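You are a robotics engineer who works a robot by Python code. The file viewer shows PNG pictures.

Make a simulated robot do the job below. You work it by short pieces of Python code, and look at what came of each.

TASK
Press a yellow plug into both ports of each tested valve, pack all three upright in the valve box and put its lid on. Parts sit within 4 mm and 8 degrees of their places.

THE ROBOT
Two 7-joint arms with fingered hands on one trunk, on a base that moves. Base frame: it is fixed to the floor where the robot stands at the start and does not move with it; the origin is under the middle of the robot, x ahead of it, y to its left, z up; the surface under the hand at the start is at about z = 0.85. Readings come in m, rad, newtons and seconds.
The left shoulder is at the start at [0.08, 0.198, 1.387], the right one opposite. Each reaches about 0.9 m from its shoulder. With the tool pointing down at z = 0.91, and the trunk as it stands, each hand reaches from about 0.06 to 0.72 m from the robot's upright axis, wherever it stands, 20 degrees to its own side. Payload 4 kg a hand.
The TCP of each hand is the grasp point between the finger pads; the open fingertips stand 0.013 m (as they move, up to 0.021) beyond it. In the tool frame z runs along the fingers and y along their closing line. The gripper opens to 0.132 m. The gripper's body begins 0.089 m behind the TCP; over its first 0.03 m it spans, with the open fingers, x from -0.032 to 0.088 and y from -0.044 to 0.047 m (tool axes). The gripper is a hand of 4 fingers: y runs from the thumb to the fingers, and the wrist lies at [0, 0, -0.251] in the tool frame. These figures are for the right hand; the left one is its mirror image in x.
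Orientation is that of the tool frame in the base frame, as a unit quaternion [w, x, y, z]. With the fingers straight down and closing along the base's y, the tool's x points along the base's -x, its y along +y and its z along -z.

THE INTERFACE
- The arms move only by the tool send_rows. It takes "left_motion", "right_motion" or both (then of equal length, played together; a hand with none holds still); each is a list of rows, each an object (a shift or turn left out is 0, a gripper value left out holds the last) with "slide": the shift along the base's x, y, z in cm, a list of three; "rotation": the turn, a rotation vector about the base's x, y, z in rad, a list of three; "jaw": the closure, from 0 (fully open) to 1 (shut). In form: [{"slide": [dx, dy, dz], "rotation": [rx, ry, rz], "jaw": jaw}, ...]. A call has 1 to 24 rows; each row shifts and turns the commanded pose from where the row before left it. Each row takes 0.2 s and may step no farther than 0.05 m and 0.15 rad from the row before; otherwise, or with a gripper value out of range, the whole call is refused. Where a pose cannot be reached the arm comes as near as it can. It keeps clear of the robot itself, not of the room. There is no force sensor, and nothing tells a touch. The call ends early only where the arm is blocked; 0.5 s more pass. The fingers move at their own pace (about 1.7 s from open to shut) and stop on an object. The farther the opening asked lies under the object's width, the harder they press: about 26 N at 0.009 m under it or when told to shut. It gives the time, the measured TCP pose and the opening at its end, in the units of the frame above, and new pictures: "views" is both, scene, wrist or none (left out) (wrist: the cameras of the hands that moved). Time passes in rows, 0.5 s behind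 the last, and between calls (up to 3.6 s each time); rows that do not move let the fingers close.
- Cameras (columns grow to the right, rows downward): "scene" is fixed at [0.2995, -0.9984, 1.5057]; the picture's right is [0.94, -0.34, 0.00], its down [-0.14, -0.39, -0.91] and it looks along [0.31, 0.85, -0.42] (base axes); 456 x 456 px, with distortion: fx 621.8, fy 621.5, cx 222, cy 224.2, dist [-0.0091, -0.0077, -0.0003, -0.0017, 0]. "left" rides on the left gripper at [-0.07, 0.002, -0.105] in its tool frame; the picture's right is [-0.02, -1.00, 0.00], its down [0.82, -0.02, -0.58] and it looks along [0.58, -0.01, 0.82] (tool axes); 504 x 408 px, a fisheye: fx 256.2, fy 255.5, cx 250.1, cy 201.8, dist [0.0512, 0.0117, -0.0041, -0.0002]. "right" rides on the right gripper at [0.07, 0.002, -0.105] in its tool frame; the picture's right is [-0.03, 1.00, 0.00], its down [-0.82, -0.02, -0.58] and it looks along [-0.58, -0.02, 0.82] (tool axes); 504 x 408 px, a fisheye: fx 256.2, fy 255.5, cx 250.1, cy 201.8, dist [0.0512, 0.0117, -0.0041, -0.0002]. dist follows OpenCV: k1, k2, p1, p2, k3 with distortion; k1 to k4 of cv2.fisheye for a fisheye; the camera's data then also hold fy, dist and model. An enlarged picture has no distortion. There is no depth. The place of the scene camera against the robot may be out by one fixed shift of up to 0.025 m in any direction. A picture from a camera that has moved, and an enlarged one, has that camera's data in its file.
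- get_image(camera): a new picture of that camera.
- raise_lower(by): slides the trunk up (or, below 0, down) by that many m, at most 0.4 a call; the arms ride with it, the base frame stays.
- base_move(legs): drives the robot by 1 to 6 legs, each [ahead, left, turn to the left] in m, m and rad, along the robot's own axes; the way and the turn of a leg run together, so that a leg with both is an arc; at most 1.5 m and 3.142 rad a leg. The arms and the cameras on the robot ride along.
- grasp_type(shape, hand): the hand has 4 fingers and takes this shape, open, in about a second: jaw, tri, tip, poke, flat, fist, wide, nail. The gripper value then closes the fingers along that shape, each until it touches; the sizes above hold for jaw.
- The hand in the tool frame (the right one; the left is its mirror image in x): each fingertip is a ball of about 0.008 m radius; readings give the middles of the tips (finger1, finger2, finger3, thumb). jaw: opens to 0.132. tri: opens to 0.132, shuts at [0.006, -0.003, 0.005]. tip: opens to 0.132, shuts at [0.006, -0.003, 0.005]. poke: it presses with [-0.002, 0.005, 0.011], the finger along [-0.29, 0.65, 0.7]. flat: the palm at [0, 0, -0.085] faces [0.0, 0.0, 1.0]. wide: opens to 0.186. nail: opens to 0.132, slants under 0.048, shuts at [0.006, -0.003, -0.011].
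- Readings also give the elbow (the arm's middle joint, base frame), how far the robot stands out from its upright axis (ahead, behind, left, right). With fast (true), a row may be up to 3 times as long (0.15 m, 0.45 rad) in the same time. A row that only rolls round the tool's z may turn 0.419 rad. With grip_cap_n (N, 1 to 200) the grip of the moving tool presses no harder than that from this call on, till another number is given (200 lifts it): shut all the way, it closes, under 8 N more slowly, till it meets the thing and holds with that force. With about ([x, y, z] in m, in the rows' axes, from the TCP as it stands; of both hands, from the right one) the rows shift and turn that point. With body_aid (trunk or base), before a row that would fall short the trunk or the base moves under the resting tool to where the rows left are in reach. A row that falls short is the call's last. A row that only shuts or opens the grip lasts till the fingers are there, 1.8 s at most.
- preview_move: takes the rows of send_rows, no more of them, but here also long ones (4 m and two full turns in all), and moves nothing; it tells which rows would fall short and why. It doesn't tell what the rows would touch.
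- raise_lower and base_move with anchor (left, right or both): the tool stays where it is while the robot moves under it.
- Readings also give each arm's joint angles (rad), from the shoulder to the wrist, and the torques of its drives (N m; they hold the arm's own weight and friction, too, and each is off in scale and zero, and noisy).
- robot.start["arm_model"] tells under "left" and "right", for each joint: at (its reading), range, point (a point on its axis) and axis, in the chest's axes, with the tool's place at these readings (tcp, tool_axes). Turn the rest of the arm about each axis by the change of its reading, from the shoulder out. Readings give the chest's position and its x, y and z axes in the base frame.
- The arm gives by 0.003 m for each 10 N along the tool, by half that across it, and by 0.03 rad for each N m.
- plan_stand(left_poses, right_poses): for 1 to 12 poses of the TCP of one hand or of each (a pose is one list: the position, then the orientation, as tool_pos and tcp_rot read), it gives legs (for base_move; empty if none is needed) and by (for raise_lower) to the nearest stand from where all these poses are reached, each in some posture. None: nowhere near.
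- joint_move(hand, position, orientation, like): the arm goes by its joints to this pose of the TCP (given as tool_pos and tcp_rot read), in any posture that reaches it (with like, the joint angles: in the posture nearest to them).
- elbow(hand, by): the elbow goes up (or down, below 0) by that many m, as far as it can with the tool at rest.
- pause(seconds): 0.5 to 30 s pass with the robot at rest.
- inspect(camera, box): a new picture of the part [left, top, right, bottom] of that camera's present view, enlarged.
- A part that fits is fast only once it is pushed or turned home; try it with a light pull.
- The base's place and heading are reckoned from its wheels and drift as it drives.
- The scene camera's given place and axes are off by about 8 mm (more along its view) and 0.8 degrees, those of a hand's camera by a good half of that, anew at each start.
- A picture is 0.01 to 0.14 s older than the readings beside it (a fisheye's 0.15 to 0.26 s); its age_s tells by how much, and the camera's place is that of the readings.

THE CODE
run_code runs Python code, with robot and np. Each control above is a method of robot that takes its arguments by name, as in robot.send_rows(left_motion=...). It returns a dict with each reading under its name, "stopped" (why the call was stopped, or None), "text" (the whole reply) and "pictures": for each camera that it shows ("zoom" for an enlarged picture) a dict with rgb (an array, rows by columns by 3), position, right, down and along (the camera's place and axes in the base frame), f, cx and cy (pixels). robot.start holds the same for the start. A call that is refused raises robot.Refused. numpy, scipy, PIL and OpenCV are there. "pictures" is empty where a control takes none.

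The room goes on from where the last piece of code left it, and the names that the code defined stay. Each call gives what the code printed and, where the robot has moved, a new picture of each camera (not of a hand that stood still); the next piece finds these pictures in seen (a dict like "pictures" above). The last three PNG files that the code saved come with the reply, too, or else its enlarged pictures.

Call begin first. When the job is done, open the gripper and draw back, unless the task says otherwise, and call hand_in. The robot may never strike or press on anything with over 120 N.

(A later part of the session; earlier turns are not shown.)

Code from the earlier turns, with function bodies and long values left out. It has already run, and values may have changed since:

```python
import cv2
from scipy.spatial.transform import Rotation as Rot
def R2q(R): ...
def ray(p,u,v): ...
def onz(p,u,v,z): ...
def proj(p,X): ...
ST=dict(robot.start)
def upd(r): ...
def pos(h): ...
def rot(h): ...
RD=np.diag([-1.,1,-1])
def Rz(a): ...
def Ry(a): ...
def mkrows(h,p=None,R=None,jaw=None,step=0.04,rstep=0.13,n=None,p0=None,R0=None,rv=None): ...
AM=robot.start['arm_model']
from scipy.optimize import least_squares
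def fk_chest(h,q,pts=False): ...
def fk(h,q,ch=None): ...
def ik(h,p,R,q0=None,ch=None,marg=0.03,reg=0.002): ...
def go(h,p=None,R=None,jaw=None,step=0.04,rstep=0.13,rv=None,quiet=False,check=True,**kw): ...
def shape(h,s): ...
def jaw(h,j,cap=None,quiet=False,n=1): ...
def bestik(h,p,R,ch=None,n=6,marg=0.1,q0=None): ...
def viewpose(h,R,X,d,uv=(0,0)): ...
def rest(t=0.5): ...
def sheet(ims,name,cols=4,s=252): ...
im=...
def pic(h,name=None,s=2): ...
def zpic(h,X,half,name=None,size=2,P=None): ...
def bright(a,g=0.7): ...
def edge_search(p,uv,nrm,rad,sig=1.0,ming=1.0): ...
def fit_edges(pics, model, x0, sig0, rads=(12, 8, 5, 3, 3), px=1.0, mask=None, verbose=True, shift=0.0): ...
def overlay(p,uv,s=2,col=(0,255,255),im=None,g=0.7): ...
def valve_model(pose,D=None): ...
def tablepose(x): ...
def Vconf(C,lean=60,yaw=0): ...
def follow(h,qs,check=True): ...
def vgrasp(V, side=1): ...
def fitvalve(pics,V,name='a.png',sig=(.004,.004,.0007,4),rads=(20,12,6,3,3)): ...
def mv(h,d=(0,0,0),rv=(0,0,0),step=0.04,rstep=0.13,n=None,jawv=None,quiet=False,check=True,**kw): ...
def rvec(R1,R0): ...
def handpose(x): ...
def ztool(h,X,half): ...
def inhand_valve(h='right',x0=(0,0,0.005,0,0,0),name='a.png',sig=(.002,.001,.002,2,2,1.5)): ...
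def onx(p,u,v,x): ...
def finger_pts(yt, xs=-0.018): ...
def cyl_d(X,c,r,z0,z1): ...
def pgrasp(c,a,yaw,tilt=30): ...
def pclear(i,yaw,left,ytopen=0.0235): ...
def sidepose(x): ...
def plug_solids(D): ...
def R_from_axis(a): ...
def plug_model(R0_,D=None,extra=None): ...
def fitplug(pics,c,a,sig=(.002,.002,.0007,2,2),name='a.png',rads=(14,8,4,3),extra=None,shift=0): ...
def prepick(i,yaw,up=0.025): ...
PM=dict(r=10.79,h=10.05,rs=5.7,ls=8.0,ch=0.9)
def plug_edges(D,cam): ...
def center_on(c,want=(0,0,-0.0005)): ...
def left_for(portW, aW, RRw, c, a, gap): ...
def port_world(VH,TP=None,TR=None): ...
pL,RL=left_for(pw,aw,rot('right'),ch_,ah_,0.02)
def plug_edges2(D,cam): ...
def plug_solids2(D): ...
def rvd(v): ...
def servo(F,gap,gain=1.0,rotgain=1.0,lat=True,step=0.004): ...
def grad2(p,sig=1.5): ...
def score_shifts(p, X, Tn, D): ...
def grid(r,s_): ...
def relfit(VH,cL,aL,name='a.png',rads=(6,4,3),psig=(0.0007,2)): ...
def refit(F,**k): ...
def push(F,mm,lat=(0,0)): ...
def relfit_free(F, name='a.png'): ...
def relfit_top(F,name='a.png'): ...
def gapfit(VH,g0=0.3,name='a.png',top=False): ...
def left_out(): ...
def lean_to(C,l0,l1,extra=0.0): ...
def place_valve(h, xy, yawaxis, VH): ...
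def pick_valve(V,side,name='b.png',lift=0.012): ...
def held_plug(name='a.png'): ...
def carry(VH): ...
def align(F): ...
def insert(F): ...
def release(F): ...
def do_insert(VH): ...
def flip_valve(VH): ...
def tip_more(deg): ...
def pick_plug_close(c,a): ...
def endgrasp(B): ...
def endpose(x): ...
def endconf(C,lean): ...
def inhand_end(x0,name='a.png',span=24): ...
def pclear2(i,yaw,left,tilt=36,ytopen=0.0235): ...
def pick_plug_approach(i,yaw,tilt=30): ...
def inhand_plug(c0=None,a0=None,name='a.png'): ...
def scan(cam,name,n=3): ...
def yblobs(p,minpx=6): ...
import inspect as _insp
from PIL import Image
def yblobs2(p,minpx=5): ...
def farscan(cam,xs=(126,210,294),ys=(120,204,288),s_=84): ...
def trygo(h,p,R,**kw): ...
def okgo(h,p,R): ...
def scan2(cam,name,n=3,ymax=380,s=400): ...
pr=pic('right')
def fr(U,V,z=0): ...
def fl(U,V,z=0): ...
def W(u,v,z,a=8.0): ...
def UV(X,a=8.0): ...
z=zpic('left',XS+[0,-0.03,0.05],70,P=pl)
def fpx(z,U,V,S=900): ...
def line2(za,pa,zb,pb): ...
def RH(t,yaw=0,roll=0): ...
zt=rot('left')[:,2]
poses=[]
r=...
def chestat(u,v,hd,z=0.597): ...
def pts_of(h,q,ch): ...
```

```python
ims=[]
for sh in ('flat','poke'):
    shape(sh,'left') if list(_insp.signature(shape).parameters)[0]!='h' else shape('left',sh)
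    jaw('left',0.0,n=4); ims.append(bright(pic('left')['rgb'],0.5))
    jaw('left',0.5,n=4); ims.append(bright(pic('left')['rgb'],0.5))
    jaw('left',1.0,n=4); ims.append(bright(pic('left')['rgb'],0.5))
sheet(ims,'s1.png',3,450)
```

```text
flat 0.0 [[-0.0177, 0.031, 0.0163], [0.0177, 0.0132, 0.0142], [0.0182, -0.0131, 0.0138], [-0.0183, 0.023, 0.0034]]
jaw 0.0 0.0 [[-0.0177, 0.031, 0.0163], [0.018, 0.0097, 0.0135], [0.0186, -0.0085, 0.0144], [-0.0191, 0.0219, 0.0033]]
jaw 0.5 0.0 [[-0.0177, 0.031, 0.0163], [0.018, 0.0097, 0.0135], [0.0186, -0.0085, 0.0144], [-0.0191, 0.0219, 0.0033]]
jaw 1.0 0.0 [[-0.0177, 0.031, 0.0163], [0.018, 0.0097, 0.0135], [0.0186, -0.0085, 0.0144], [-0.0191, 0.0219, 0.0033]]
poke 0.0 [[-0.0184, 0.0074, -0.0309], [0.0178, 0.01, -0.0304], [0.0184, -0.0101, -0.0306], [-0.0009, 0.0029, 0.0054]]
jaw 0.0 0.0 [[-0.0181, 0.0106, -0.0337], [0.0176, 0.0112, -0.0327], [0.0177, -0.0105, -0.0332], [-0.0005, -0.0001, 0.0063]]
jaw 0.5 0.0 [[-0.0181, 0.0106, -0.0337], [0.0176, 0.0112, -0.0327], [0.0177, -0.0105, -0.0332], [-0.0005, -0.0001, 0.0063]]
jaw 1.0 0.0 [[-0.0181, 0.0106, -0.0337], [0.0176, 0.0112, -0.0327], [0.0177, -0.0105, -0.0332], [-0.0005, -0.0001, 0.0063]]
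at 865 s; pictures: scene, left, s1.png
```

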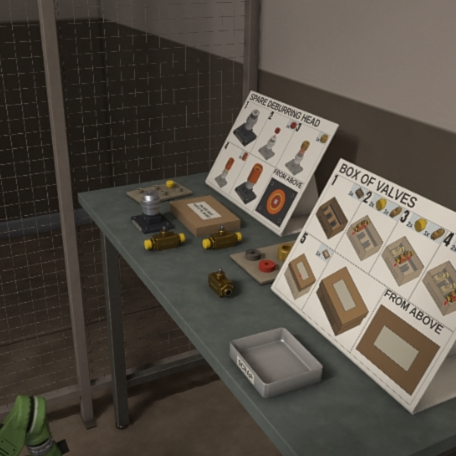

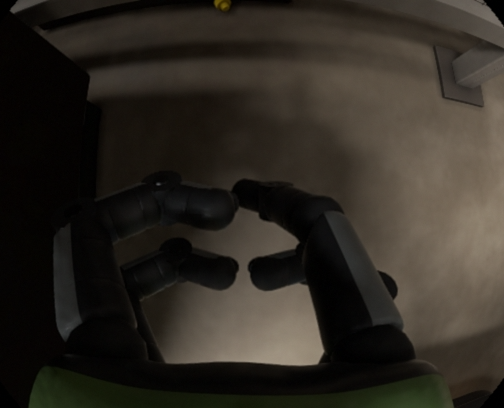

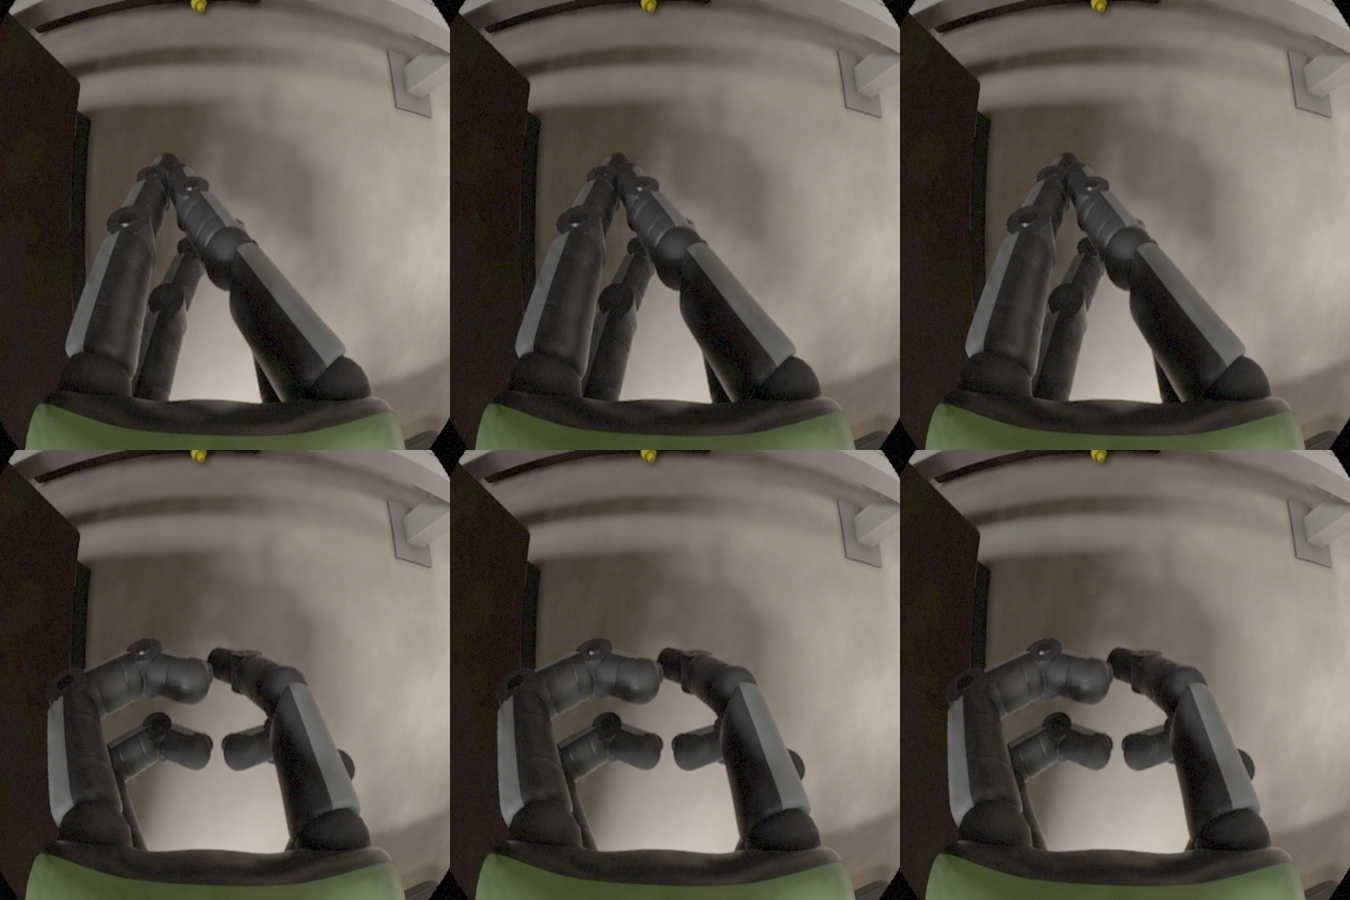

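```python
shape('left','jaw'); jaw('left',0.7,n=3)
print(UV(pos('right')),rot('right')[:,2],ST['right_joint angles'])
Xc=pos('left')+rot('left')@np.array([-0.03,0,-0.13])
for yw,tl in ((188,45),(170,45),(170,35),(150,45)):
    R=Rz(yw)@RD@Ry(-tl); p=viewpose('right',R,Xc,0.45,uv=(0,-0.1))
    q,e=ik('right',p,R); print(yw,tl,UV(p),np.round(q,2),round(e,4),okgo('right',p,R))
    R=Rz(yw)@RD@Ry(-tl)@Rz(180); p=viewpose('right',R,Xc,0.45,uv=(0,-0.6))
    q,e=ik('right',p,R); print(' flip',UV(p),np.round(q,2),round(e,4))
```

```text
jaw 0.1297 [[-0.0173, 0.0691, 0.006], [0.0182, 0.0695, 0.0059], [0.0179, -0.0706, 0.0067], [-0.0172, -0.071, 0.0073]]
jaw 0.7 0.0392 [[-0.0182, 0.026, 0.0043], [0.0179, 0.0271, 0.0052], [0.0184, -0.0254, 0.0044], [-0.0178, -0.0278, 0.0056]]
[0.3409 0.1285 0.2997] [ 0.1739  0.0269 -0.9844] [1.127, -0.838, 1.215, 1.723, 0.92, -2.519, -0.164]
188 45 [-0.0891  0.4124  0.39  ] [ 0.05 -0.12  0.93  1.37  2.05 -2.7  -1.56] 0.0 (True, 'every row is in reach\nright fingertips at the last pose, as now bent (base frame): [[-0.127, 0.324, 0.372], [-0.152, 0.32, 0.399], [-0.173, 0.467, 0.398], [-0.146, 0.471, 0.372]]')
 flip [-0.1312  0.4201  0.5136] [-0.05 -0.17  1.63  0.77  1.97 -2.63  1.62] 0.0
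170 45 [-0.1061  0.3167  0.39  ] [-0.02 -0.58  0.9   1.98  1.66 -2.38 -1.5 ] 0.0 (False, "right hand would fall short: row 7, 8, 9, 10, 11, 12, 13, 14, 15, 16 (row 7: the arm would meet the robot's body; short by 0.015 m and 0.087 rad; another posture of the arm reaches the last pose; with")
 flip [-0.1439  0.3371  0.5136] [-0.16 -0.7   1.63  1.52  1.68 -2.46  1.88] 0.0
170 35 [-0.1263  0.3232  0.4425] [-0.22 -0.6   1.33  1.7   1.73 -2.71 -1.09] 0.0 (False, "right hand would fall short: row 4, 5, 6, 7, 8, 9, 10, 11, 12, 13, 14, 15, 16 (row 4: the arm would meet the robot's body; short by 0.008 m and 0.052 rad; another posture of the arm reaches the last p")
 flip [-0.1838  0.35    0.5569] [-0.37 -0.33  1.63  1.28  1.81 -2.83  2.35] 0.0132
150 45 [-0.1587  0.2224  0.39  ] [-0.73 -0.87  0.67  2.46  0.68 -1.8  -1.14] 0.0 (False, "right hand would fall short: row 5, 6, 7, 8, 9, 10, 11, 12, 13, 14, 15, 16 (row 5: the arm would meet the robot's body; short by 0.02 m and 0.087 rad; another posture of the arm reaches the last pose;")
 flip [-0.1872  0.2545  0.5136] [-0.73 -1.07  1.56  2.01  0.86 -2.13  2.2 ] 0.0
at 869 s; pictures: scene, left
```

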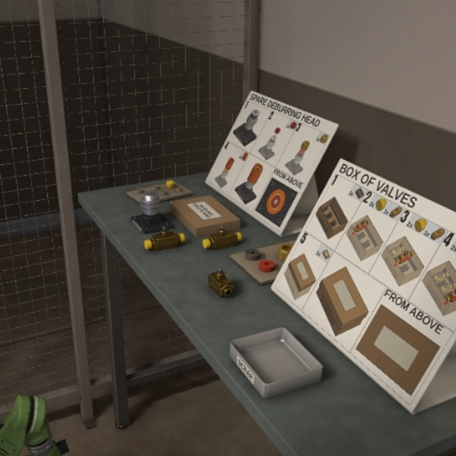

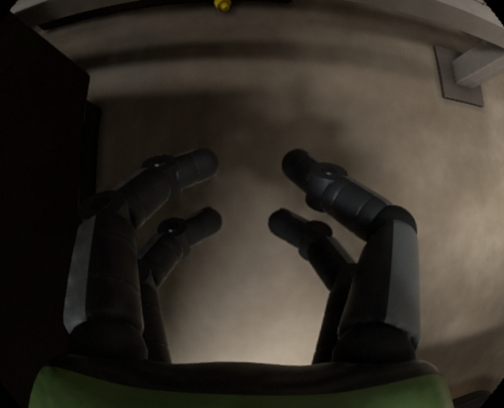

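```python
go('right',W(0.20,0.38,0.30),Rz(98)@RD@Ry(-15),step=0.03)
go('right',W(-0.02,0.42,0.30),Rz(188)@RD@Ry(-45),step=0.03); rest()
pr=pic('right')
z=zpic('right',Xc,85,P=pr); ZL=z
im=bright(z['rgb'],0.5).copy()
im=cv2.resize(im,None,fx=2,fy=2,interpolation=cv2.INTER_CUBIC)
pL,RL=pos('left'),rot('left')
def dl(im,z,A,B,col,s=2):
    a,b=proj(z,A)*s+(s-1)/2,proj(z,B)*s+(s-1)/2; cv2.line(im,tuple(np.round(a).astype(int)),tuple(np.round(b).astype(int)),col,1,cv2.LINE_AA)
for zz in (0,-0.089,-0.119,-0.251): dl(im,z,pL+RL@[-0.1,0,zz],pL+RL@[0.06,0,zz],(255,0,0))
for xx in (0,-0.088,-0.07,0.035): dl(im,z,pL+RL@[xx,0,0.01],pL+RL@[xx,0,-0.3],(0,120,255))
Image.fromarray(im[::-1,::-1]).save('s1.png'); print(UV(z['position']),RL.T@(z['position']-pL))
```

```text
STOPPED: stopped in row 4 (right hand): the arm was blocked (arm near the robot's body); the commanded pose is now the measured one
t: 870.2
left_tool_pos: [-0.4607, 0.4088, 0.1715]
left_tcp_rot: [-0.202, 0.72, -0.623, -0.228]
left_opening: 0.0393
left_shape: jaw
left_fingertips: [[-0.0184, 0.028, 0.0044], [0.0171, 0.028, 0.0056], [0.0183, -0.0266, 0.005], [-0.0186, -0.0275, 0.0055]]
left_joint angles: [0.232, -0.469, 0.777, 1.374, 0.515, -1.272, 1.656]
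left_joint torques: [-0.59, 3.73, 11.45, 8.92, 0.26, 0.39, 0.06]
left_elbow: [-0.3291, -0.0195, 0.3769]
right_tool_pos: [0.2861, 0.2188, 0.2997]
right_tcp_rot: [0.091, -0.224, 0.97, 0.025]
right_opening: 0.1313
right_shape: jaw
right_fingertips: [[0.0185, 0.0734, 0.007], [-
right pos [0.2861 0.2188 0.2997] open 0.1313 J [ 0.96 -0.81  1.15  1.79  0.96 -2.54 -0.27] perr [ 140.9 -185.3   -0.3] rerr [ -3.72   2.51 -71.9 ]
Traceback (most recent call last):
  File "code128", line 1, in <module>
    go('right',W(0.20,0.38,0.30),Rz(98)@RD@Ry(-15),step=0.03)
    ~~^^^^^^^^^^^^^^^^^^^^^^^^^^^^^^^^^^^^^^^^^^^^^^^^^^^^^^^
  File "code11", line 19, in go
    if r.get('stopped'): raise RuntimeError('stopped')
                         ^^^^^^^^^^^^^^^^^^^^^^^^^^^^^
RuntimeError: stopped
at 870 s; pictures: scene, right
```

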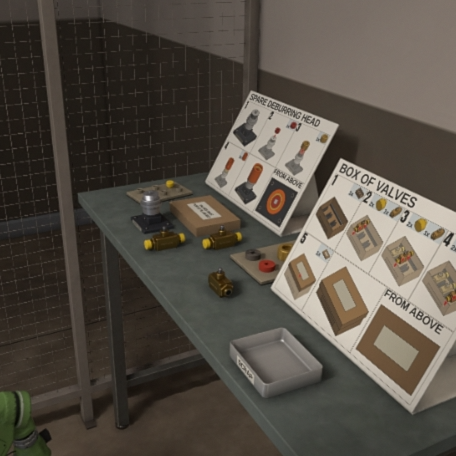

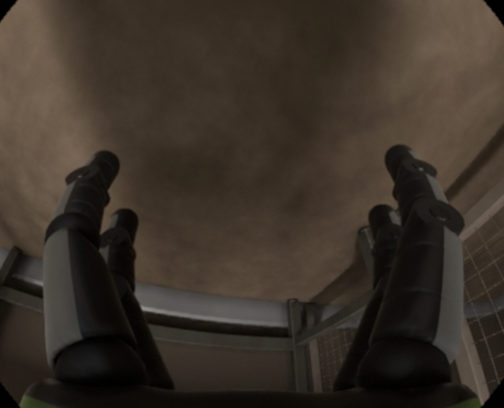

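```python
go('right',W(0.33,0.33,0.27),None,step=0.025)
go('right',W(0.20,0.44,0.26),Rz(98)@RD@Ry(-10),step=0.03)
go('right',W(-0.02,0.42,0.30),Rz(188)@RD@Ry(-45),step=0.03); rest()
pr=pic('right')
z=zpic('right',Xc,85,P=pr); ZL=z
im=bright(z['rgb'],0.5).copy()
im=cv2.resize(im,None,fx=2,fy=2,interpolation=cv2.INTER_CUBIC)
pL,RL=pos('left'),rot('left')
def dl(im,z,A,B,col,s=2):
    a,b=proj(z,A)*s+(s-1)/2,proj(z,B)*s+(s-1)/2; cv2.line(im,tuple(np.round(a).astype(int)),tuple(np.round(b).astype(int)),col,1,cv2.LINE_AA)
for zz in (0,-0.089,-0.119,-0.251): dl(im,z,pL+RL@[-0.1,0,zz],pL+RL@[0.06,0,zz],(255,0,0))
for xx in (0,-0.088,-0.07,0.035): dl(im,z,pL+RL@[xx,0,0.01],pL+RL@[xx,0,-0.3],(0,120,255))
Image.fromarray(im[::-1,::-1]).save('s1.png'); print(UV(z['position']),RL.T@(z['position']-pL))
```

```text
right pos [0.2809 0.3755 0.2705] open 0.1313 J [ 0.63 -0.34  1.05  1.33  0.8  -2.4  -0.06] perr [0.  2.8 0.5]
right pos [0.1388 0.463  0.2603] open 0.1313 J [ 0.35 -0.17  0.89  1.32  0.96 -2.38 -0.99] perr [ 2.  -0.6  0.3] rerr [0.3  0.36 0.25]
right pos [-0.0782  0.4111  0.2991] open 0.1313 J [ 0.22 -0.16  0.87  1.22  1.88 -2.57 -1.99] perr [ 0.1 -2.  -0.9] rerr [-0.01  0.01  0.07]
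[0.1003 0.4162 0.3217] [-0.0419 -0.5005 -0.1505]
at 879 s; pictures: scene, right, s1.png
```

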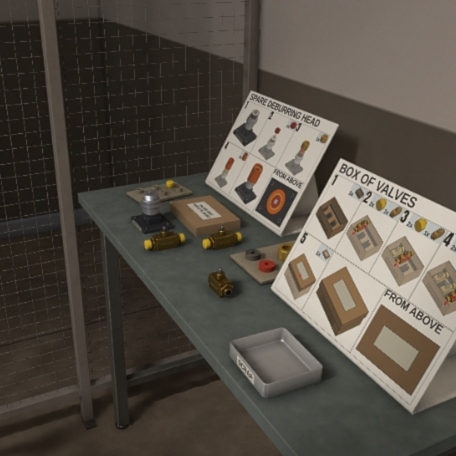

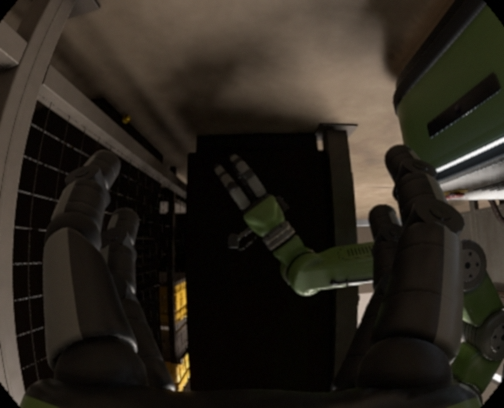

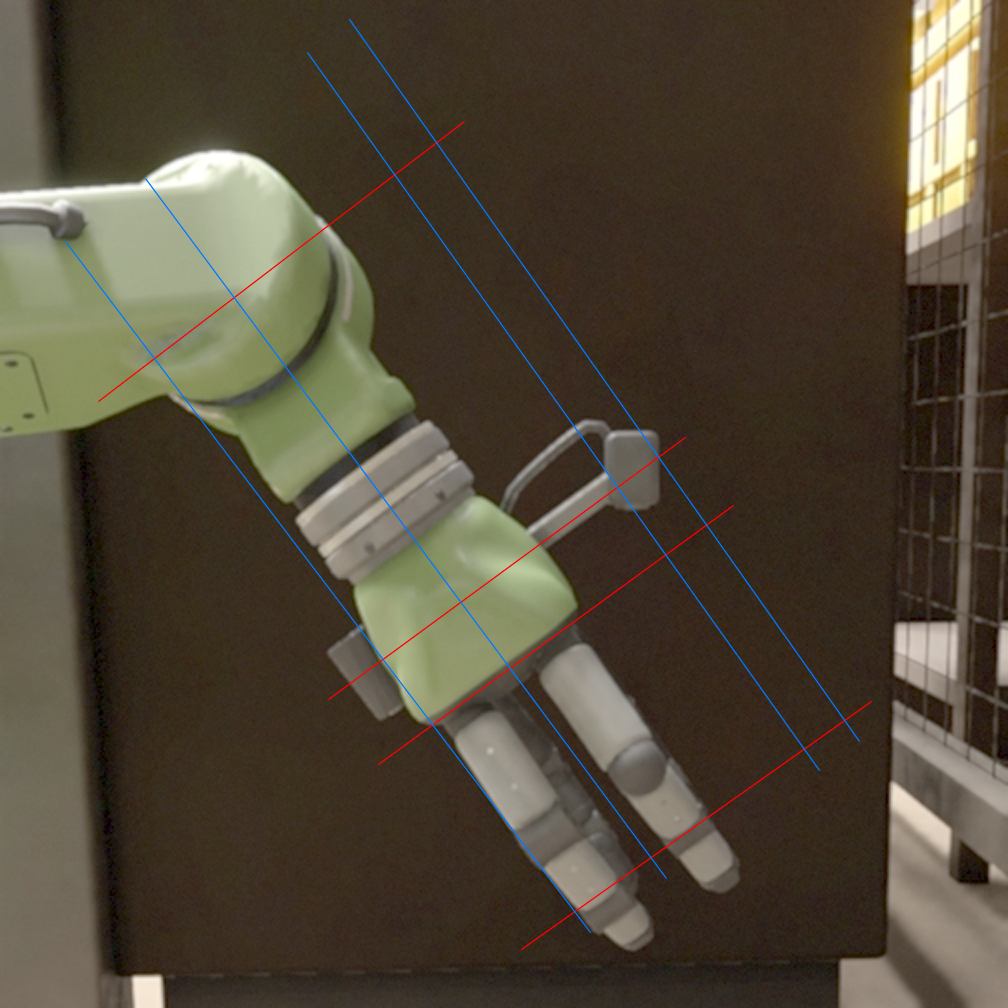

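```python
def ontool_y(z,U,V,y=0,S=1008):
    o,d=ray(z,*fpx(z,U,V,S)); o=RL.T@(o-pL); d=RL.T@d; return np.round(o+d*(y-o[1])/d[1],4)
for n_,uv in dict(fo=(659,505),fo2=(657,509),ro=(658,432),fi=(612,510),blk1=(328,651),blk2=(380,720),palm=(578,608)).items(): print(n_,ontool_y(ZL,*uv),ontool_y(ZL,*uv,y=-0.015))
def boxd(P,u,v,hd,H=0.26):
    q=(np.atleast_2d(P)-W(u,v,0))@Rz(hd); r=0.08
    d2=np.linalg.norm(np.maximum(np.abs(q[:,:2]-[-0.01,0])-[0.265-r,0.225-r],0),axis=1)-r
    return np.hypot(np.maximum(d2,0),np.maximum(q[:,2]-H,0))
res=[]
for hd in (68,83,98,113):
  for u_ in (-0.12,-0.08,-0.04,0.0,0.04):
    for v_ in (0.16,0.22,0.28,0.33):
        ch=chestat(u_,v_,hd,0.61); q0=np.array([0.8,-0.2,0.2,1.0,2.0,-1.0,-0.3]); ok=True; cl=1; j2=9; Q=[]
        for vt,zt_,t_ in ((0.735,0.031,9),(0.60,0.04,12)):
            q,e=ik('left',W(-0.437,vt,zt_),RH(t_),q0,ch,marg=0.1); q0=q; Q.append(q)
            if e>1e-3: ok=False;break
            p,R,P_=fk_chest('left',q,True); P_=ch[0]+P_@ch[1].T
            S=np.vstack([np.linspace(P_[3],P_[4],4),np.linspace(P_[4],P_[5],6)])
            cl=min(cl,boxd(S,u_,v_,hd).min()); j2=min(j2,q[1])
        front=v_+0.255*abs(np.sin(np.radians(hd-8)))+0.16*abs(np.cos(np.radians(hd-8)))
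        if ok and front<0.6: res.append((round(cl,3),hd,u_,v_,round(j2,2),round(front,2),np.round(Q[0],2).tolist()))
for x in sorted(res,reverse=True)[:14]: print(x)
```

```text
fo [-0.0783  0.     -0.1051] [-0.0773 -0.015  -0.1064]
fo2 [-0.0769  0.     -0.1043] [-0.0759 -0.015  -0.1057]
ro [-0.093   0.     -0.1263] [-0.0915 -0.015  -0.1271]
fi [-0.0637  0.     -0.1136] [-0.063  -0.015  -0.1147]
blk1 [ 0.0493  0.     -0.1334] [ 0.0466 -0.015  -0.1339]
blk2 [ 0.0496  0.     -0.1019] [ 0.0468 -0.015  -0.1034]
palm [-0.0331  0.     -0.0923] [-0.0333 -0.015  -0.094 ]
(np.float64(0.027), 98, 0.04, 0.33, np.float64(-0.1), np.float64(0.58), [1.3, 0.04, 0.13, 0.76, 2.04, -1.49, -0.2])
(np.float64(0.022), 98, 0.04, 0.28, np.float64(-0.09), np.float64(0.54), [1.14, 0.13, 0.09, 0.69, 2.09, -1.34, -0.29])
(np.float64(0.022), 98, 0.04, 0.22, np.float64(-0.04), np.float64(0.48), [0.98, 0.33, -0.06, 0.57, 2.2, -1.21, -0.43])
(np.float64(0.018), 83, 0.0, 0.16, np.float64(-0.09), np.float64(0.45), [1.19, 0.29, -0.02, 0.58, 2.22, -1.16, -0.45])
(np.float64(0.015), 113, 0.04, 0.28, np.float64(-0.08), np.float64(0.57), [0.71, 0.24, -0.02, 0.67, 2.17, -1.19, -0.39])
(np.float64(0.012), 98, 0.0, 0.16, np.float64(-0.14), np.float64(0.42), [0.77, 0.4, -0.08, 0.49, 2.36, -1.05, -0.6])
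(np.float64(0.0), 113, 0.0, 0.28, np.float64(-0.29), np.float64(0.57), [0.63, 0.03, 0.15, 0.74, 2.19, -1.1, -0.4])
(np.float64(0.0), 113, 0.0, 0.22, np.float64(-0.21), np.float64(0.51), [0.49, 0.27, 0.02, 0.56, 2.33, -1.01, -0.56])
(np.float64(0.0), 113, -0.04, 0.28, np.float64(-0.39), np.float64(0.57), [0.54, -0.08, 0.16, 0.86, 2.22, -1.01, -0.44])
(np.float64(0.0), 113, -0.04, 0.22, np.float64(-0.34), np.float64(0.51), [0.39, 0.11, 0.09, 0.69, 2.35, -0.91, -0.58])
(np.float64(0.0), 113, -0.08, 0.28, np.float64(-0.48), np.float64(0.57), [0.42, -0.16, 0.14, 0.97, 2.28, -0.9, -0.51])
(np.float64(0.0), 113, -0.08, 0.22, np.float64(-0.41), np.float64(0.51), [0.28, 0.01, 0.13, 0.78, 2.42, -0.8, -0.65])
(np.float64(0.0), 113, -0.08, 0.16, np.float64(-0.17), np.float64(0.45), [0.19, 0.32, -0.05, 0.57, 2.61, -0.81, -0.82])
(np.float64(0.0), 113, -0.12, 0.28, np.float64(-0.52), np.float64(0.57), [0.27, -0.22, 0.14, 1.04, 2.4, -0.78, -0.64])
at 879 s; pictures: none, as the robot has not moved
```

```python
def clear_of(q,ch,u_,v_,hd,H=0.245):
    p,R,P_=fk_chest('left',q,True); P_=ch[0]+P_@ch[1].T
    S=np.vstack([np.linspace(P_[3],P_[4],3),np.linspace(P_[4],P_[5],5),np.linspace(P_[5],ch[0]+ch[1]@p,4)])
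    return boxd(S,u_,v_,hd,H)
def ikc(p,R,q0,ch,u_,v_,hd):
    rg=np.array(AM['left']['range']); lo=rg[:,0]+0.1; hi=rg[:,1]-0.1; lo[1]=-0.55
    def f(q):
        pp,RR=fk('left',q,ch); return np.r_[(pp-p)*10,2.5*Rot.from_matrix(RR@R.T).as_rotvec(),0.2*np.maximum(0.13-clear_of(q,ch,u_,v_,hd),0)]
    s=least_squares(f,np.clip(q0,lo+1e-3,hi-1e-3),bounds=(lo,hi),max_nfev=40)
    return s.x,np.linalg.norm(s.fun[:6])/10
res=[]
for hd in (53,68,83,98):
  for u_ in (-0.14,-0.09,-0.04,0.02):
    for v_ in (0.18,0.25,0.31):
        ch=chestat(u_,v_,hd,0.61); q0=np.array([1.0,0.2,0.0,0.7,2.0,-1.3,-0.3]); ok=True; cl=1; j2=9; Q=[]
        for vt,zt_,t_ in ((0.735,0.031,9),(0.62,0.04,12)):
            q,e=ikc(W(-0.437,vt,zt_),RH(t_),q0,ch,u_,v_,hd); q0=q; Q.append(q)
            if e>1e-3: ok=False;break
            cl=min(cl,clear_of(q,ch,u_,v_,hd).min()); j2=min(j2,q[1])
        a_=np.radians(hd-8); front=v_+0.175*abs(np.sin(a_))+0.145*abs(np.cos(a_))+0.08
        if ok and front<0.615: res.append((float(round(cl,3)),hd,u_,v_,float(round(front,2)),np.round(Q[0],2).tolist(),np.round(Q[1],2).tolist()))
for x in sorted(res,reverse=True)[:14]: print(x)
```

```text
(0.106, 83, 0.02, 0.18, 0.47, [1.27, 0.29, 0.12, 0.38, 2.22, -1.25, -0.46], [1.6, -0.16, 0.81, 0.13, 2.01, -1.49, -0.33])
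(0.089, 98, 0.02, 0.18, 0.44, [0.85, 0.42, 0.1, 0.15, 2.4, -1.19, -0.66], [1.15, -0.2, 0.85, 0.13, 2.09, -1.33, -0.4])
(0.082, 98, 0.02, 0.25, 0.5, [1.02, 0.05, 0.54, 0.13, 2.25, -1.29, -0.52], [1.39, -0.3, 0.94, 0.13, 2.0, -1.54, -0.33])
(0.081, 98, 0.02, 0.31, 0.56, [1.21, -0.11, 0.69, 0.13, 2.15, -1.44, -0.44], [1.62, -0.32, 0.95, 0.13, 1.93, -1.75, -0.26])
(0.068, 83, -0.04, 0.18, 0.47, [1.16, -0.04, 0.63, 0.13, 2.33, -1.2, -0.59], [1.54, -0.42, 1.04, 0.13, 2.05, -1.44, -0.39])
(0.051, 98, -0.04, 0.18, 0.44, [0.72, 0.05, 0.54, 0.13, 2.47, -1.07, -0.7], [1.04, -0.45, 1.05, 0.13, 2.17, -1.25, -0.49])
(0.022, 98, -0.04, 0.25, 0.5, [0.9, -0.22, 0.79, 0.13, 2.34, -1.2, -0.6], [1.34, -0.55, 0.9, 0.49, 2.0, -1.5, -0.27])
(0.0, 98, -0.14, 0.31, 0.56, [0.79, -0.55, 0.47, 0.94, 2.29, -1.04, -0.53], [1.7, -0.55, 0.12, 1.38, 1.92, -1.89, -0.03])
(0.0, 83, -0.09, 0.18, 0.47, [1.04, -0.23, 0.8, 0.13, 2.43, -1.12, -0.68], [1.46, -0.55, 0.67, 0.8, 2.0, -1.36, -0.24])
at 879 s; pictures: none, as the robot has not moved
```

```python
go('right',W(0.20,0.44,0.26),Rz(98)@RD@Ry(-10),step=0.03)
go('right',W(0.34,0.32,0.27),Rz(45)@RD@Ry(-10),step=0.03)
jaw('right',0.6)
go('right',W(0.41,0.15,0.27),Rz(15)@RD@Ry(-10),step=0.03)
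print(ST['stands out'])
b=ST['robot x, y, heading']; print(UV([b[0],b[1],0]))
r=upd(robot.base_move(legs=[[0,-0.165,0]],anchor='left')); print(r['stopped'],UV([*ST['robot x, y, heading'][:2],0]),ST['left_joint angles'],UV(pos('left')))
```

```text
right pos [0.1361 0.4638 0.2615] open 0.1313 J [ 0.34 -0.18  0.94  1.26  0.94 -2.36 -1.  ] perr [-0.7  0.2  1.5] rerr [-0.17  0.16  0.31]
right pos [0.2913 0.3633 0.2699] open 0.1313 J [ 0.71 -0.4   1.11  1.31  0.84 -2.36 -0.48] perr [-0.9 -0.9 -0.1] rerr [-0.11 -0.1  -0.17]
jaw 0.6 0.0516 [[0.018, 0.0329, 0.0052], [-0.0183, 0.0329, 0.0051], [-0.0173, -0.0322, 0.0047], [0.0179, -0.034, 0.0049]]
right pos [0.3861 0.2045 0.2703] open 0.0526 J [ 1.18 -0.58  1.19  1.43  0.85 -2.38 -0.41] perr [ 1.  -1.1  0.3] rerr [ 0.23 -0.26 -0.11]
[0.566, 0.275, 0.333, 0.571]
[-0.1248 -0.0623  0.    ]
None [ 0.0341 -0.0608  0.    ] [0.658, -0.22, 0.771, 1.122, 0.803, -1.412, 1.255] [-0.4009  0.468   0.1723]
at 892 s; pictures: scene, right
```

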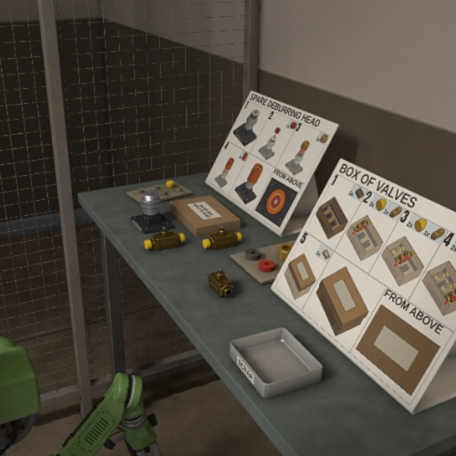

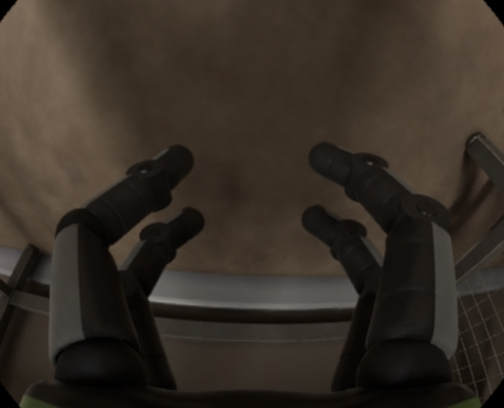

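```python
trygo('left',W(-0.43,0.50,0.11),RH(45),step=0.02,rstep=0.08)
r=upd(robot.base_move(legs=[[0.14,0,0]],anchor='left')); print(r['stopped'],UV([*ST['robot x, y, heading'][:2],0]),ST['left_joint angles'],UV(pos('left')))
trygo('left',W(-0.44,0.55,0.085),RH(30),step=0.02,rstep=0.08)
r=upd(robot.base_move(legs=[[0.13,0,0],[0,0,-0.22]],anchor='left')); print(r['stopped'],UV([*ST['robot x, y, heading'][:2],0]),ST['robot x, y, heading'],ST['left_joint angles'],UV(pos('left')),UV(pos('right')),ST['trunk travel left (down, up)'])
```

```text
left pos [-0.4964  0.435   0.1085] open 0.0395 J [ 0.71  0.01  0.49  0.9   0.93 -1.01  0.83] perr [-1.  -0.3 -1.5] rerr [-0.09 -0.    0.25]
None [0.0388 0.0807 0.    ] [1.007, -0.365, 0.614, 1.187, 1.1, -1.276, 0.674] [-0.4305  0.5023  0.111 ]
left pos [-0.512   0.4844  0.0811] open 0.0395 J [ 1.   -0.11  0.35  0.95  1.48 -1.07  0.2 ] perr [ 0.3  1.  -3.9] rerr [ 0.37 -0.06  0.1 ]
None [0.0345 0.1741 0.    ] [0.0099, 0.1772, 1.717] [1.276, -0.257, 0.4, 1.058, 1.532, -1.36, 0.185] [-0.4403  0.5528  0.0829] [0.5711 0.3892 0.2681] [-0.085, 0.755]
at 900 s; pictures: scene, right, left
```

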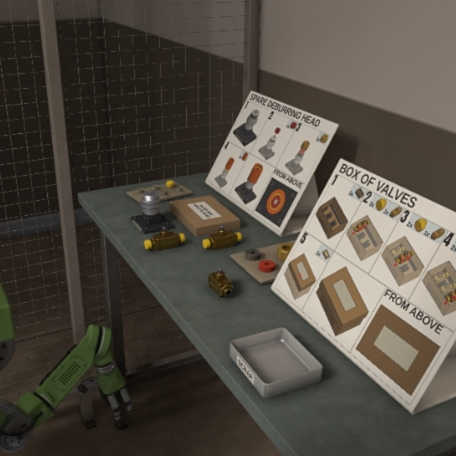

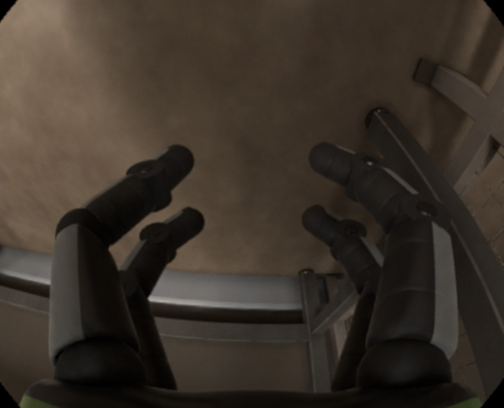

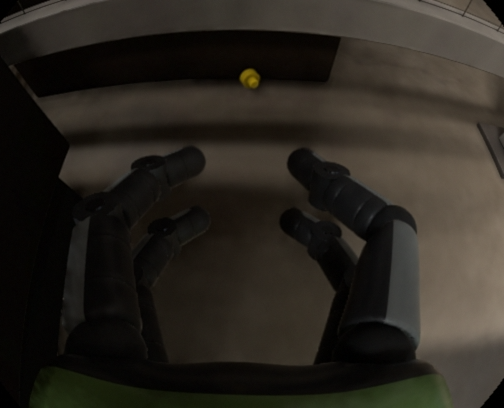

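```python
print(r['text'])
```

```text
t: 900.2
left_tool_pos: [-0.5129, 0.4861, 0.0829]
left_tcp_rot: [-0.33, 0.654, -0.566, -0.379]
left_opening: 0.0395
left_shape: jaw
left_fingertips: [[-0.0184, 0.028, 0.0044], [0.0171, 0.028, 0.0056], [0.0183, -0.0266, 0.005], [-0.0186, -0.0275, 0.0055]]
left_joint angles: [1.276, -0.257, 0.4, 1.058, 1.532, -1.36, 0.185]
left_joint torques: [-0.25, 4.1, 8.62, 7.03, 1.18, -0.03, 0.0]
left_elbow: [-0.2157, 0.2287, 0.3543]
right_tool_pos: [0.5114, 0.4649, 0.2681]
right_tcp_rot: [0.089, -0.13, 0.987, 0.012]
right_opening: 0.0526
right_shape: jaw
right_fingertips: [[0.0176, 0.0343, 0.0051], [-0.0188, 0.0336, 0.0052], [-0.0175, -0.034, 0.0055], [0.0179, -0.034, 0.0049]]
right_joint angles: [1.173, -0.585, 1.178, 1.429, 0.82, -2.346, -0.431]
right_joint torques: [0.34, 5.4, 15.79, 5.17, -0.14, 0.16, 0.14]
right_elbow: [0.2183, 0.3036, 0.4149]
trunk travel left (down, up): [-0.085, 0.755]
robot x, y, heading: [0.0099, 0.1772, 1.717]
stands out: [0.41, 0.275, 0.537, 0.571]
chest position: [0.0108, 0.178, 0.6753]
chest axes: [[-0.1488, 0.9889, -0.0004], [-0.9889, -0.1488, 0.0], [-0.0001, 0.0003, 1.0]]
cut short: leg 1
at 900 s; pictures: none, as the robot has not moved
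```

```python
r=upd(robot.base_move(legs=[[0,0,-0.2]],anchor='left')); print(r['text'][-80:],UV([*ST['robot x, y, heading'][:2],0]),ST['robot x, y, heading'],ST['left_joint angles'],UV(pos('left')),UV(pos('right')))
r=upd(robot.raise_lower(by=-0.06,anchor='left')); print(r['text'][-80:],ST['left_joint angles'],UV(pos('left')),UV(pos('right')),ST['chest position'])
def prevpath(h,wps):
    p0,R0=pos(h),rot(h); rows=[]
    for p,R in wps:
        rows+=mkrows(h,p,R,p0=p0,R0=R0,step=0.03,rstep=0.1); p0,R0=p,R
    t=robot.preview_move(**{h+'_motion':rows})['text']; print(len(rows),t[:400]); return 'every row' in t
prevpath('left',[(W(-0.44,0.62,0.05),RH(14)),(W(-0.437,0.735,0.031),RH(9))])
```

```text
xes: [[0.0522, 0.9986, -0.0004], [-0.9986, 0.0522, -0.0001], [0.0, 0.0004, 1.0]] [0.0377 0.1758 0.    ] [0.0129, 0.1793, 1.514] [1.616, -0.22, 0.401, 1.019, 1.559, -1.508, 0.176] [-0.4399  0.5528  0.0841] [0.6033 0.2792 0.2694]
 [[0.0516, 0.9987, -0.0004], [-0.9987, 0.0516, -0.0001], [-0.0001, 0.0004, 1.0]] [1.616, -0.237, 0.41, 1.056, 1.557, -1.524, 0.209] [-0.44    0.5527  0.0842] [0.603  0.2778 0.2606] [0.0104, 0.1797, 0.6675]
7 left hand would fall short: row 5, 6, 7 (row 5: the arm is stretched; short by 0.03 m and 0.017 rad; no clear posture reaches the last pose from here; with body_aid the robot looks for a place from which the rows are in reach)
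left fingertips at the last pose, as now bent (base frame): [[-0.564, 0.671, 0.047], [-0.563, 0.666, 0.011], [-0.509, 0.673, 0.011], [-0.509, 0.68, 0.047]]
at 903 s; pictures: scene, right
```

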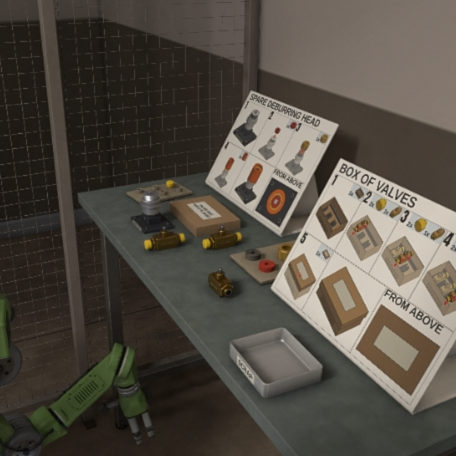

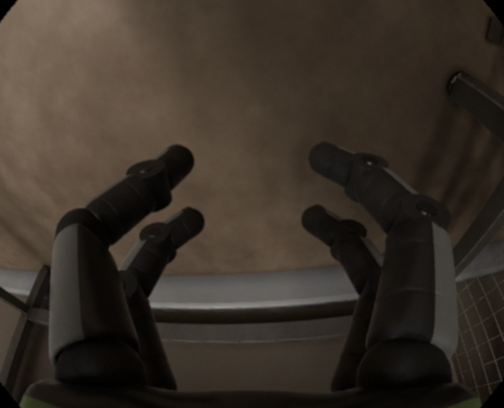

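```python
print([l for l in r['text'].split('\n') if not l.startswith(('left_','right_'))])
r=upd(robot.elbow(hand='left',by=0.1)); print([l for l in r['text'].split('\n') if not l.startswith(('left_','right_'))]); print(ST['left_joint angles'],UV(ST['left_elbow']),UV(pos('left')),UV(ST['right_elbow']))
```

```text
['t: 903.3', 'left hand out of reach, approached as far as the arm can: row 1', 'trunk travel left (down, up): [-0.076, 0.764]', 'robot x, y, heading: [0.0129, 0.1793, 1.514]', 'stands out: [0.313, 0.275, 0.598, 0.571]', 'chest position: [0.0104, 0.1797, 0.6675]', 'chest axes: [[0.0516, 0.9987, -0.0004], [-0.9987, 0.0516, -0.0001], [-0.0001, 0.0004, 1.0]]']
['t: 904.8', 'left hand out of reach, approached as far as the arm can: row 1', 'trunk travel left (down, up): [-0.076, 0.764]', 'robot x, y, heading: [0.0129, 0.1793, 1.514]', 'stands out: [0.313, 0.275, 0.598, 0.571]', 'chest position: [0.011, 0.1788, 0.6919]', 'chest axes: [[0.0517, 0.9987, -0.0004], [-0.9987, 0.0517, -0.0001], [-0.0001, 0.0004, 1.0]]']
[1.616, -0.216, 0.476, 0.855, 1.567, -1.463, 0.08] [-0.1862  0.2992  0.376 ] [-0.44    0.5528  0.0839] [0.2756 0.223  0.4087]
at 905 s; pictures: scene
```

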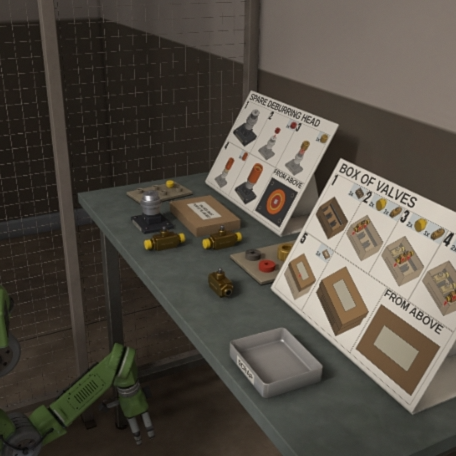

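```python
def extra(r): return [l for l in r['text'].split('\n') if not l.startswith(('left_','right_','chest axes','stands'))]
rest()
XP=W(-0.439,0.743,0.011)
VA=(pic('left'),); VA+=(zpic('left',XP+[0,-0.02,0.03],60,P=VA[0]),)
trygo('left',W(-0.44,0.60,0.065),RH(22),step=0.015,rstep=0.05)
print(UV(ST['left_elbow']),ST['chest position'])
r=upd(robot.raise_lower(by=-0.05,anchor='left')); print(extra(r),ST['left_joint angles'],UV(ST['left_elbow']),UV(pos('left')))
```

```text
left pos [-0.52    0.534   0.0647] open 0.0395 J [ 1.51 -0.01  0.28  0.68  1.77 -1.37 -0.14] perr [-0.8  1.1 -0.3] rerr [ 0.17  0.04 -0.06]
[-0.2157  0.3091  0.3633] [0.0115, 0.1786, 0.6839]
['t: 907.6', 'left hand out of reach, approached as far as the arm can: row 1', 'trunk travel left (down, up): [-0.064, 0.776]', 'robot x, y, heading: [0.0129, 0.1793, 1.514]', 'chest position: [0.0094, 0.1787, 0.6569]'] [1.51, -0.112, 0.34, 0.852, 1.726, -1.398, 0.005] [-0.1981  0.3022  0.3339] [-0.4408  0.6014  0.0644]
at 908 s; pictures: scene, right, left, 1712_zoom.png
```

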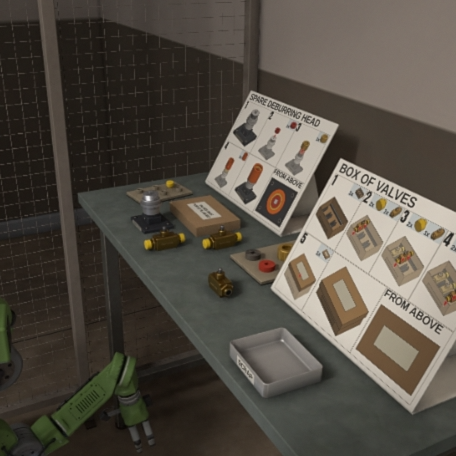

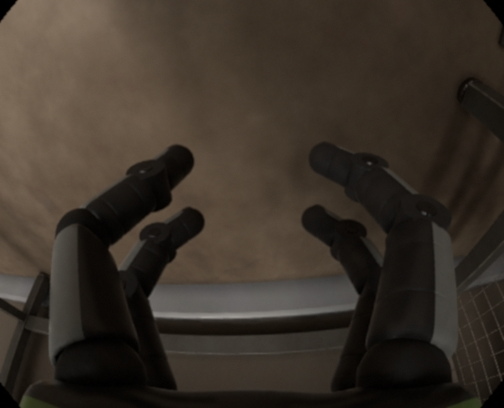

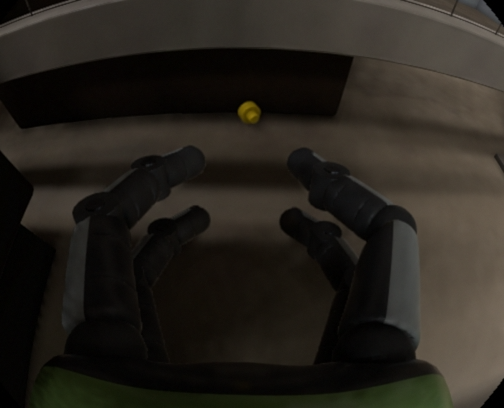

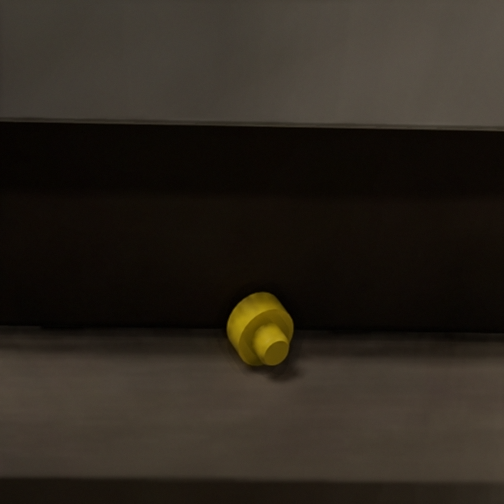

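```python
rest()
VB_=(pic('left'),); VB_+=(zpic('left',XP,30,P=VB_[0]),)
prevpath('left',[(W(-0.44,0.64,0.045),RH(14))])
prevpath('left',[(W(-0.44,0.64,0.045),RH(14)),(W(-0.437,0.735,0.031),RH(9))])
print([(UV(onz(z,*c,0.011)),a) for z in (VA[1],VB_[1]) for c,a in yblobs2(z)])
print(PM)
c0=onz(VB_[1],*yblobs2(VB_[1])[0][0],0.011)
def brightp(z,g=0.6):
    q=dict(z); q['rgb']=bright(z['rgb'],g); return q
PFc,PFa=fitplug([brightp(VB_[1]),brightp(VA[1])],c0+W(0,0.002,0),-W(0.3,-0.95,0)/np.linalg.norm([0.3,0.95]),sig=(.004,.004,.002,10,10),rads=(20,12,6,4,3))
print(UV(PFc),UV(PFa))
```

```text
2 every row is in reach
left fingertips at the last pose, as now bent (base frame): [[-0.553, 0.577, 0.061], [-0.551, 0.569, 0.026], [-0.497, 0.576, 0.026], [-0.497, 0.586, 0.061]]
6 left hand would fall short: row 4, 5, 6 (row 4: the arm is stretched; short by 0.012 m and 0.017 rad; the last pose is in reach with the trunk moved by -0.05 m; with body_aid the robot looks for a place from which the rows are in reach)
left fingertips at the last pose, as now bent (base frame): [[-0.563, 0.67, 0.048], [-0.562, 0.665, 0.012], [-0.508, 0.672, 0.012], [-0.508, 0.679, 0.048]]
[(array([-0.4394,  0.7423,  0.011 ]), np.int32(4044)), (array([-0.4392,  0.7433,  0.011 ]), np.int32(24212))]
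{'r': 10.79, 'h': 10.05, 'rs': 5.6, 'ls': 8.0, 'ch': 0.9, 'tc': 0.95, 'tl': 1.0}
n 205 med px 0.47 shifts [0. 0. 0. 0.]
plug [-538.5725  674.9517   11.1194] d [ 0.1129 -1.9492  0.1194] axis [-0.572   0.8202  0.0076] dtilt [9.3659 0.435 ] sd [0.0573 0.3302 0.2545] [0.2107 0.2301]
[-0.4394  0.7433  0.0111] [-0.4523  0.8918  0.0076]
at 908 s; pictures: scene, a.png
```

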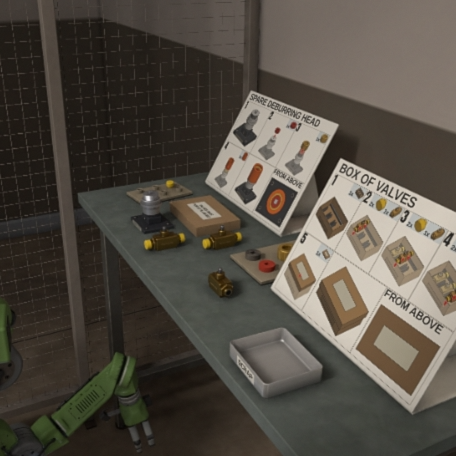

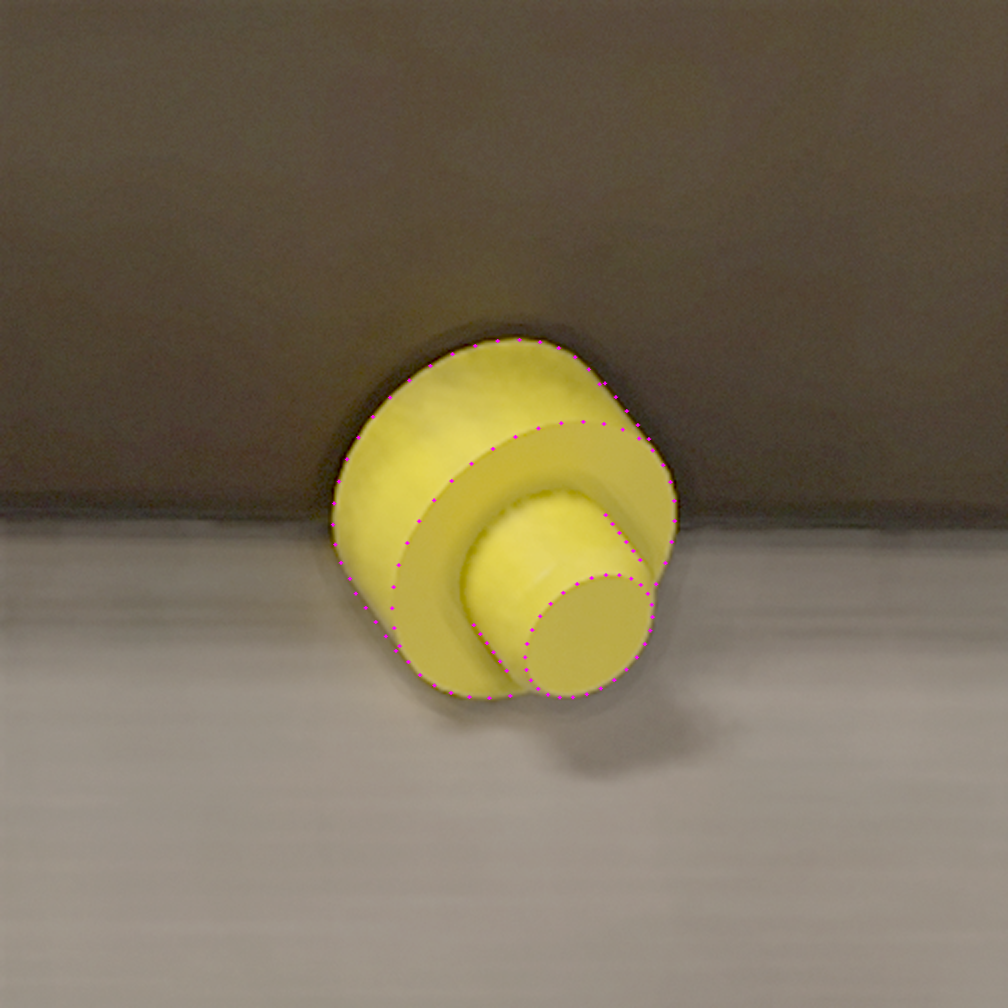

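```python
for P_ in (VA[0],VB_[0]):
    g=cv2.GaussianBlur(P_['rgb'].astype(np.float32).mean(2),(0,0),0.8)
    for col in (200,250,300):
        pred=proj(P_,W(-0.44,0.65,0.121))[1]; r0=int(pred-12); d=np.diff(g[r0:r0+28,col]); i=np.argmin(d)
        w=-np.minimum(d[i-2:i+3],0); row=r0+i+0.5+np.sum(w*np.arange(-2,3))/w.sum()
        print(col,round(row,1),UV(onz(P_,col,row,0.121)),UV(P_['position']))
PLO=np.array([0.018,0,0.005])
def lowpose(u,v,h0,t,psi): R=RH(t,psi); return W(u,v,h0)-R@PLO,R
psi=15; e_=np.array([-np.sin(np.radians(psi)),np.cos(np.radians(psi))]); y_=np.array([np.cos(np.radians(psi)),np.sin(np.radians(psi))])
C1=np.array([-0.4172,0.7349])-0.030*y_; print(C1)
for t_ in (11,13):
    prevpath('left',[lowpose(*(C1-0.09*e_),0.022,t_+3,psi),lowpose(*C1,0.011,t_,psi)])
```

```text
200 31.2 [-0.4716  0.653   0.121 ] [-0.4389  0.496   0.2027]
250 30.3 [-0.4399  0.6532  0.121 ] [-0.4389  0.496   0.2027]
300 32.6 [-0.4082  0.6537  0.121 ] [-0.4389  0.496   0.2027]
200 47.8 [-0.4639  0.6548  0.121 ] [-0.4384  0.5292  0.1749]
250 47.1 [-0.439   0.6549  0.121 ] [-0.4384  0.5292  0.1749]
300 49.4 [-0.4141  0.6551  0.121 ] [-0.4384  0.5292  0.1749]
[-0.4462  0.7271]
6 left hand would fall short: row 6 (row 6: the arm is stretched; short by 0.011 m and 0.0 rad; no clear posture reaches the last pose from here; it does with the base 0.141 m ahead and 0.141 to the left; it does with the tool turned by [-0.489, -0.209, 0.0] rad about the base axes; with body_aid the robot looks for a place from which the rows are in reach)
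left fingertips at the last pose, as now b
6 every row is in reach
left fingertips at the last pose, as now bent (base frame): [[-0.571, 0.654, 0.046], [-0.568, 0.646, 0.011], [-0.517, 0.668, 0.011], [-0.52, 0.677, 0.046]]
at 908 s; pictures: scene
```

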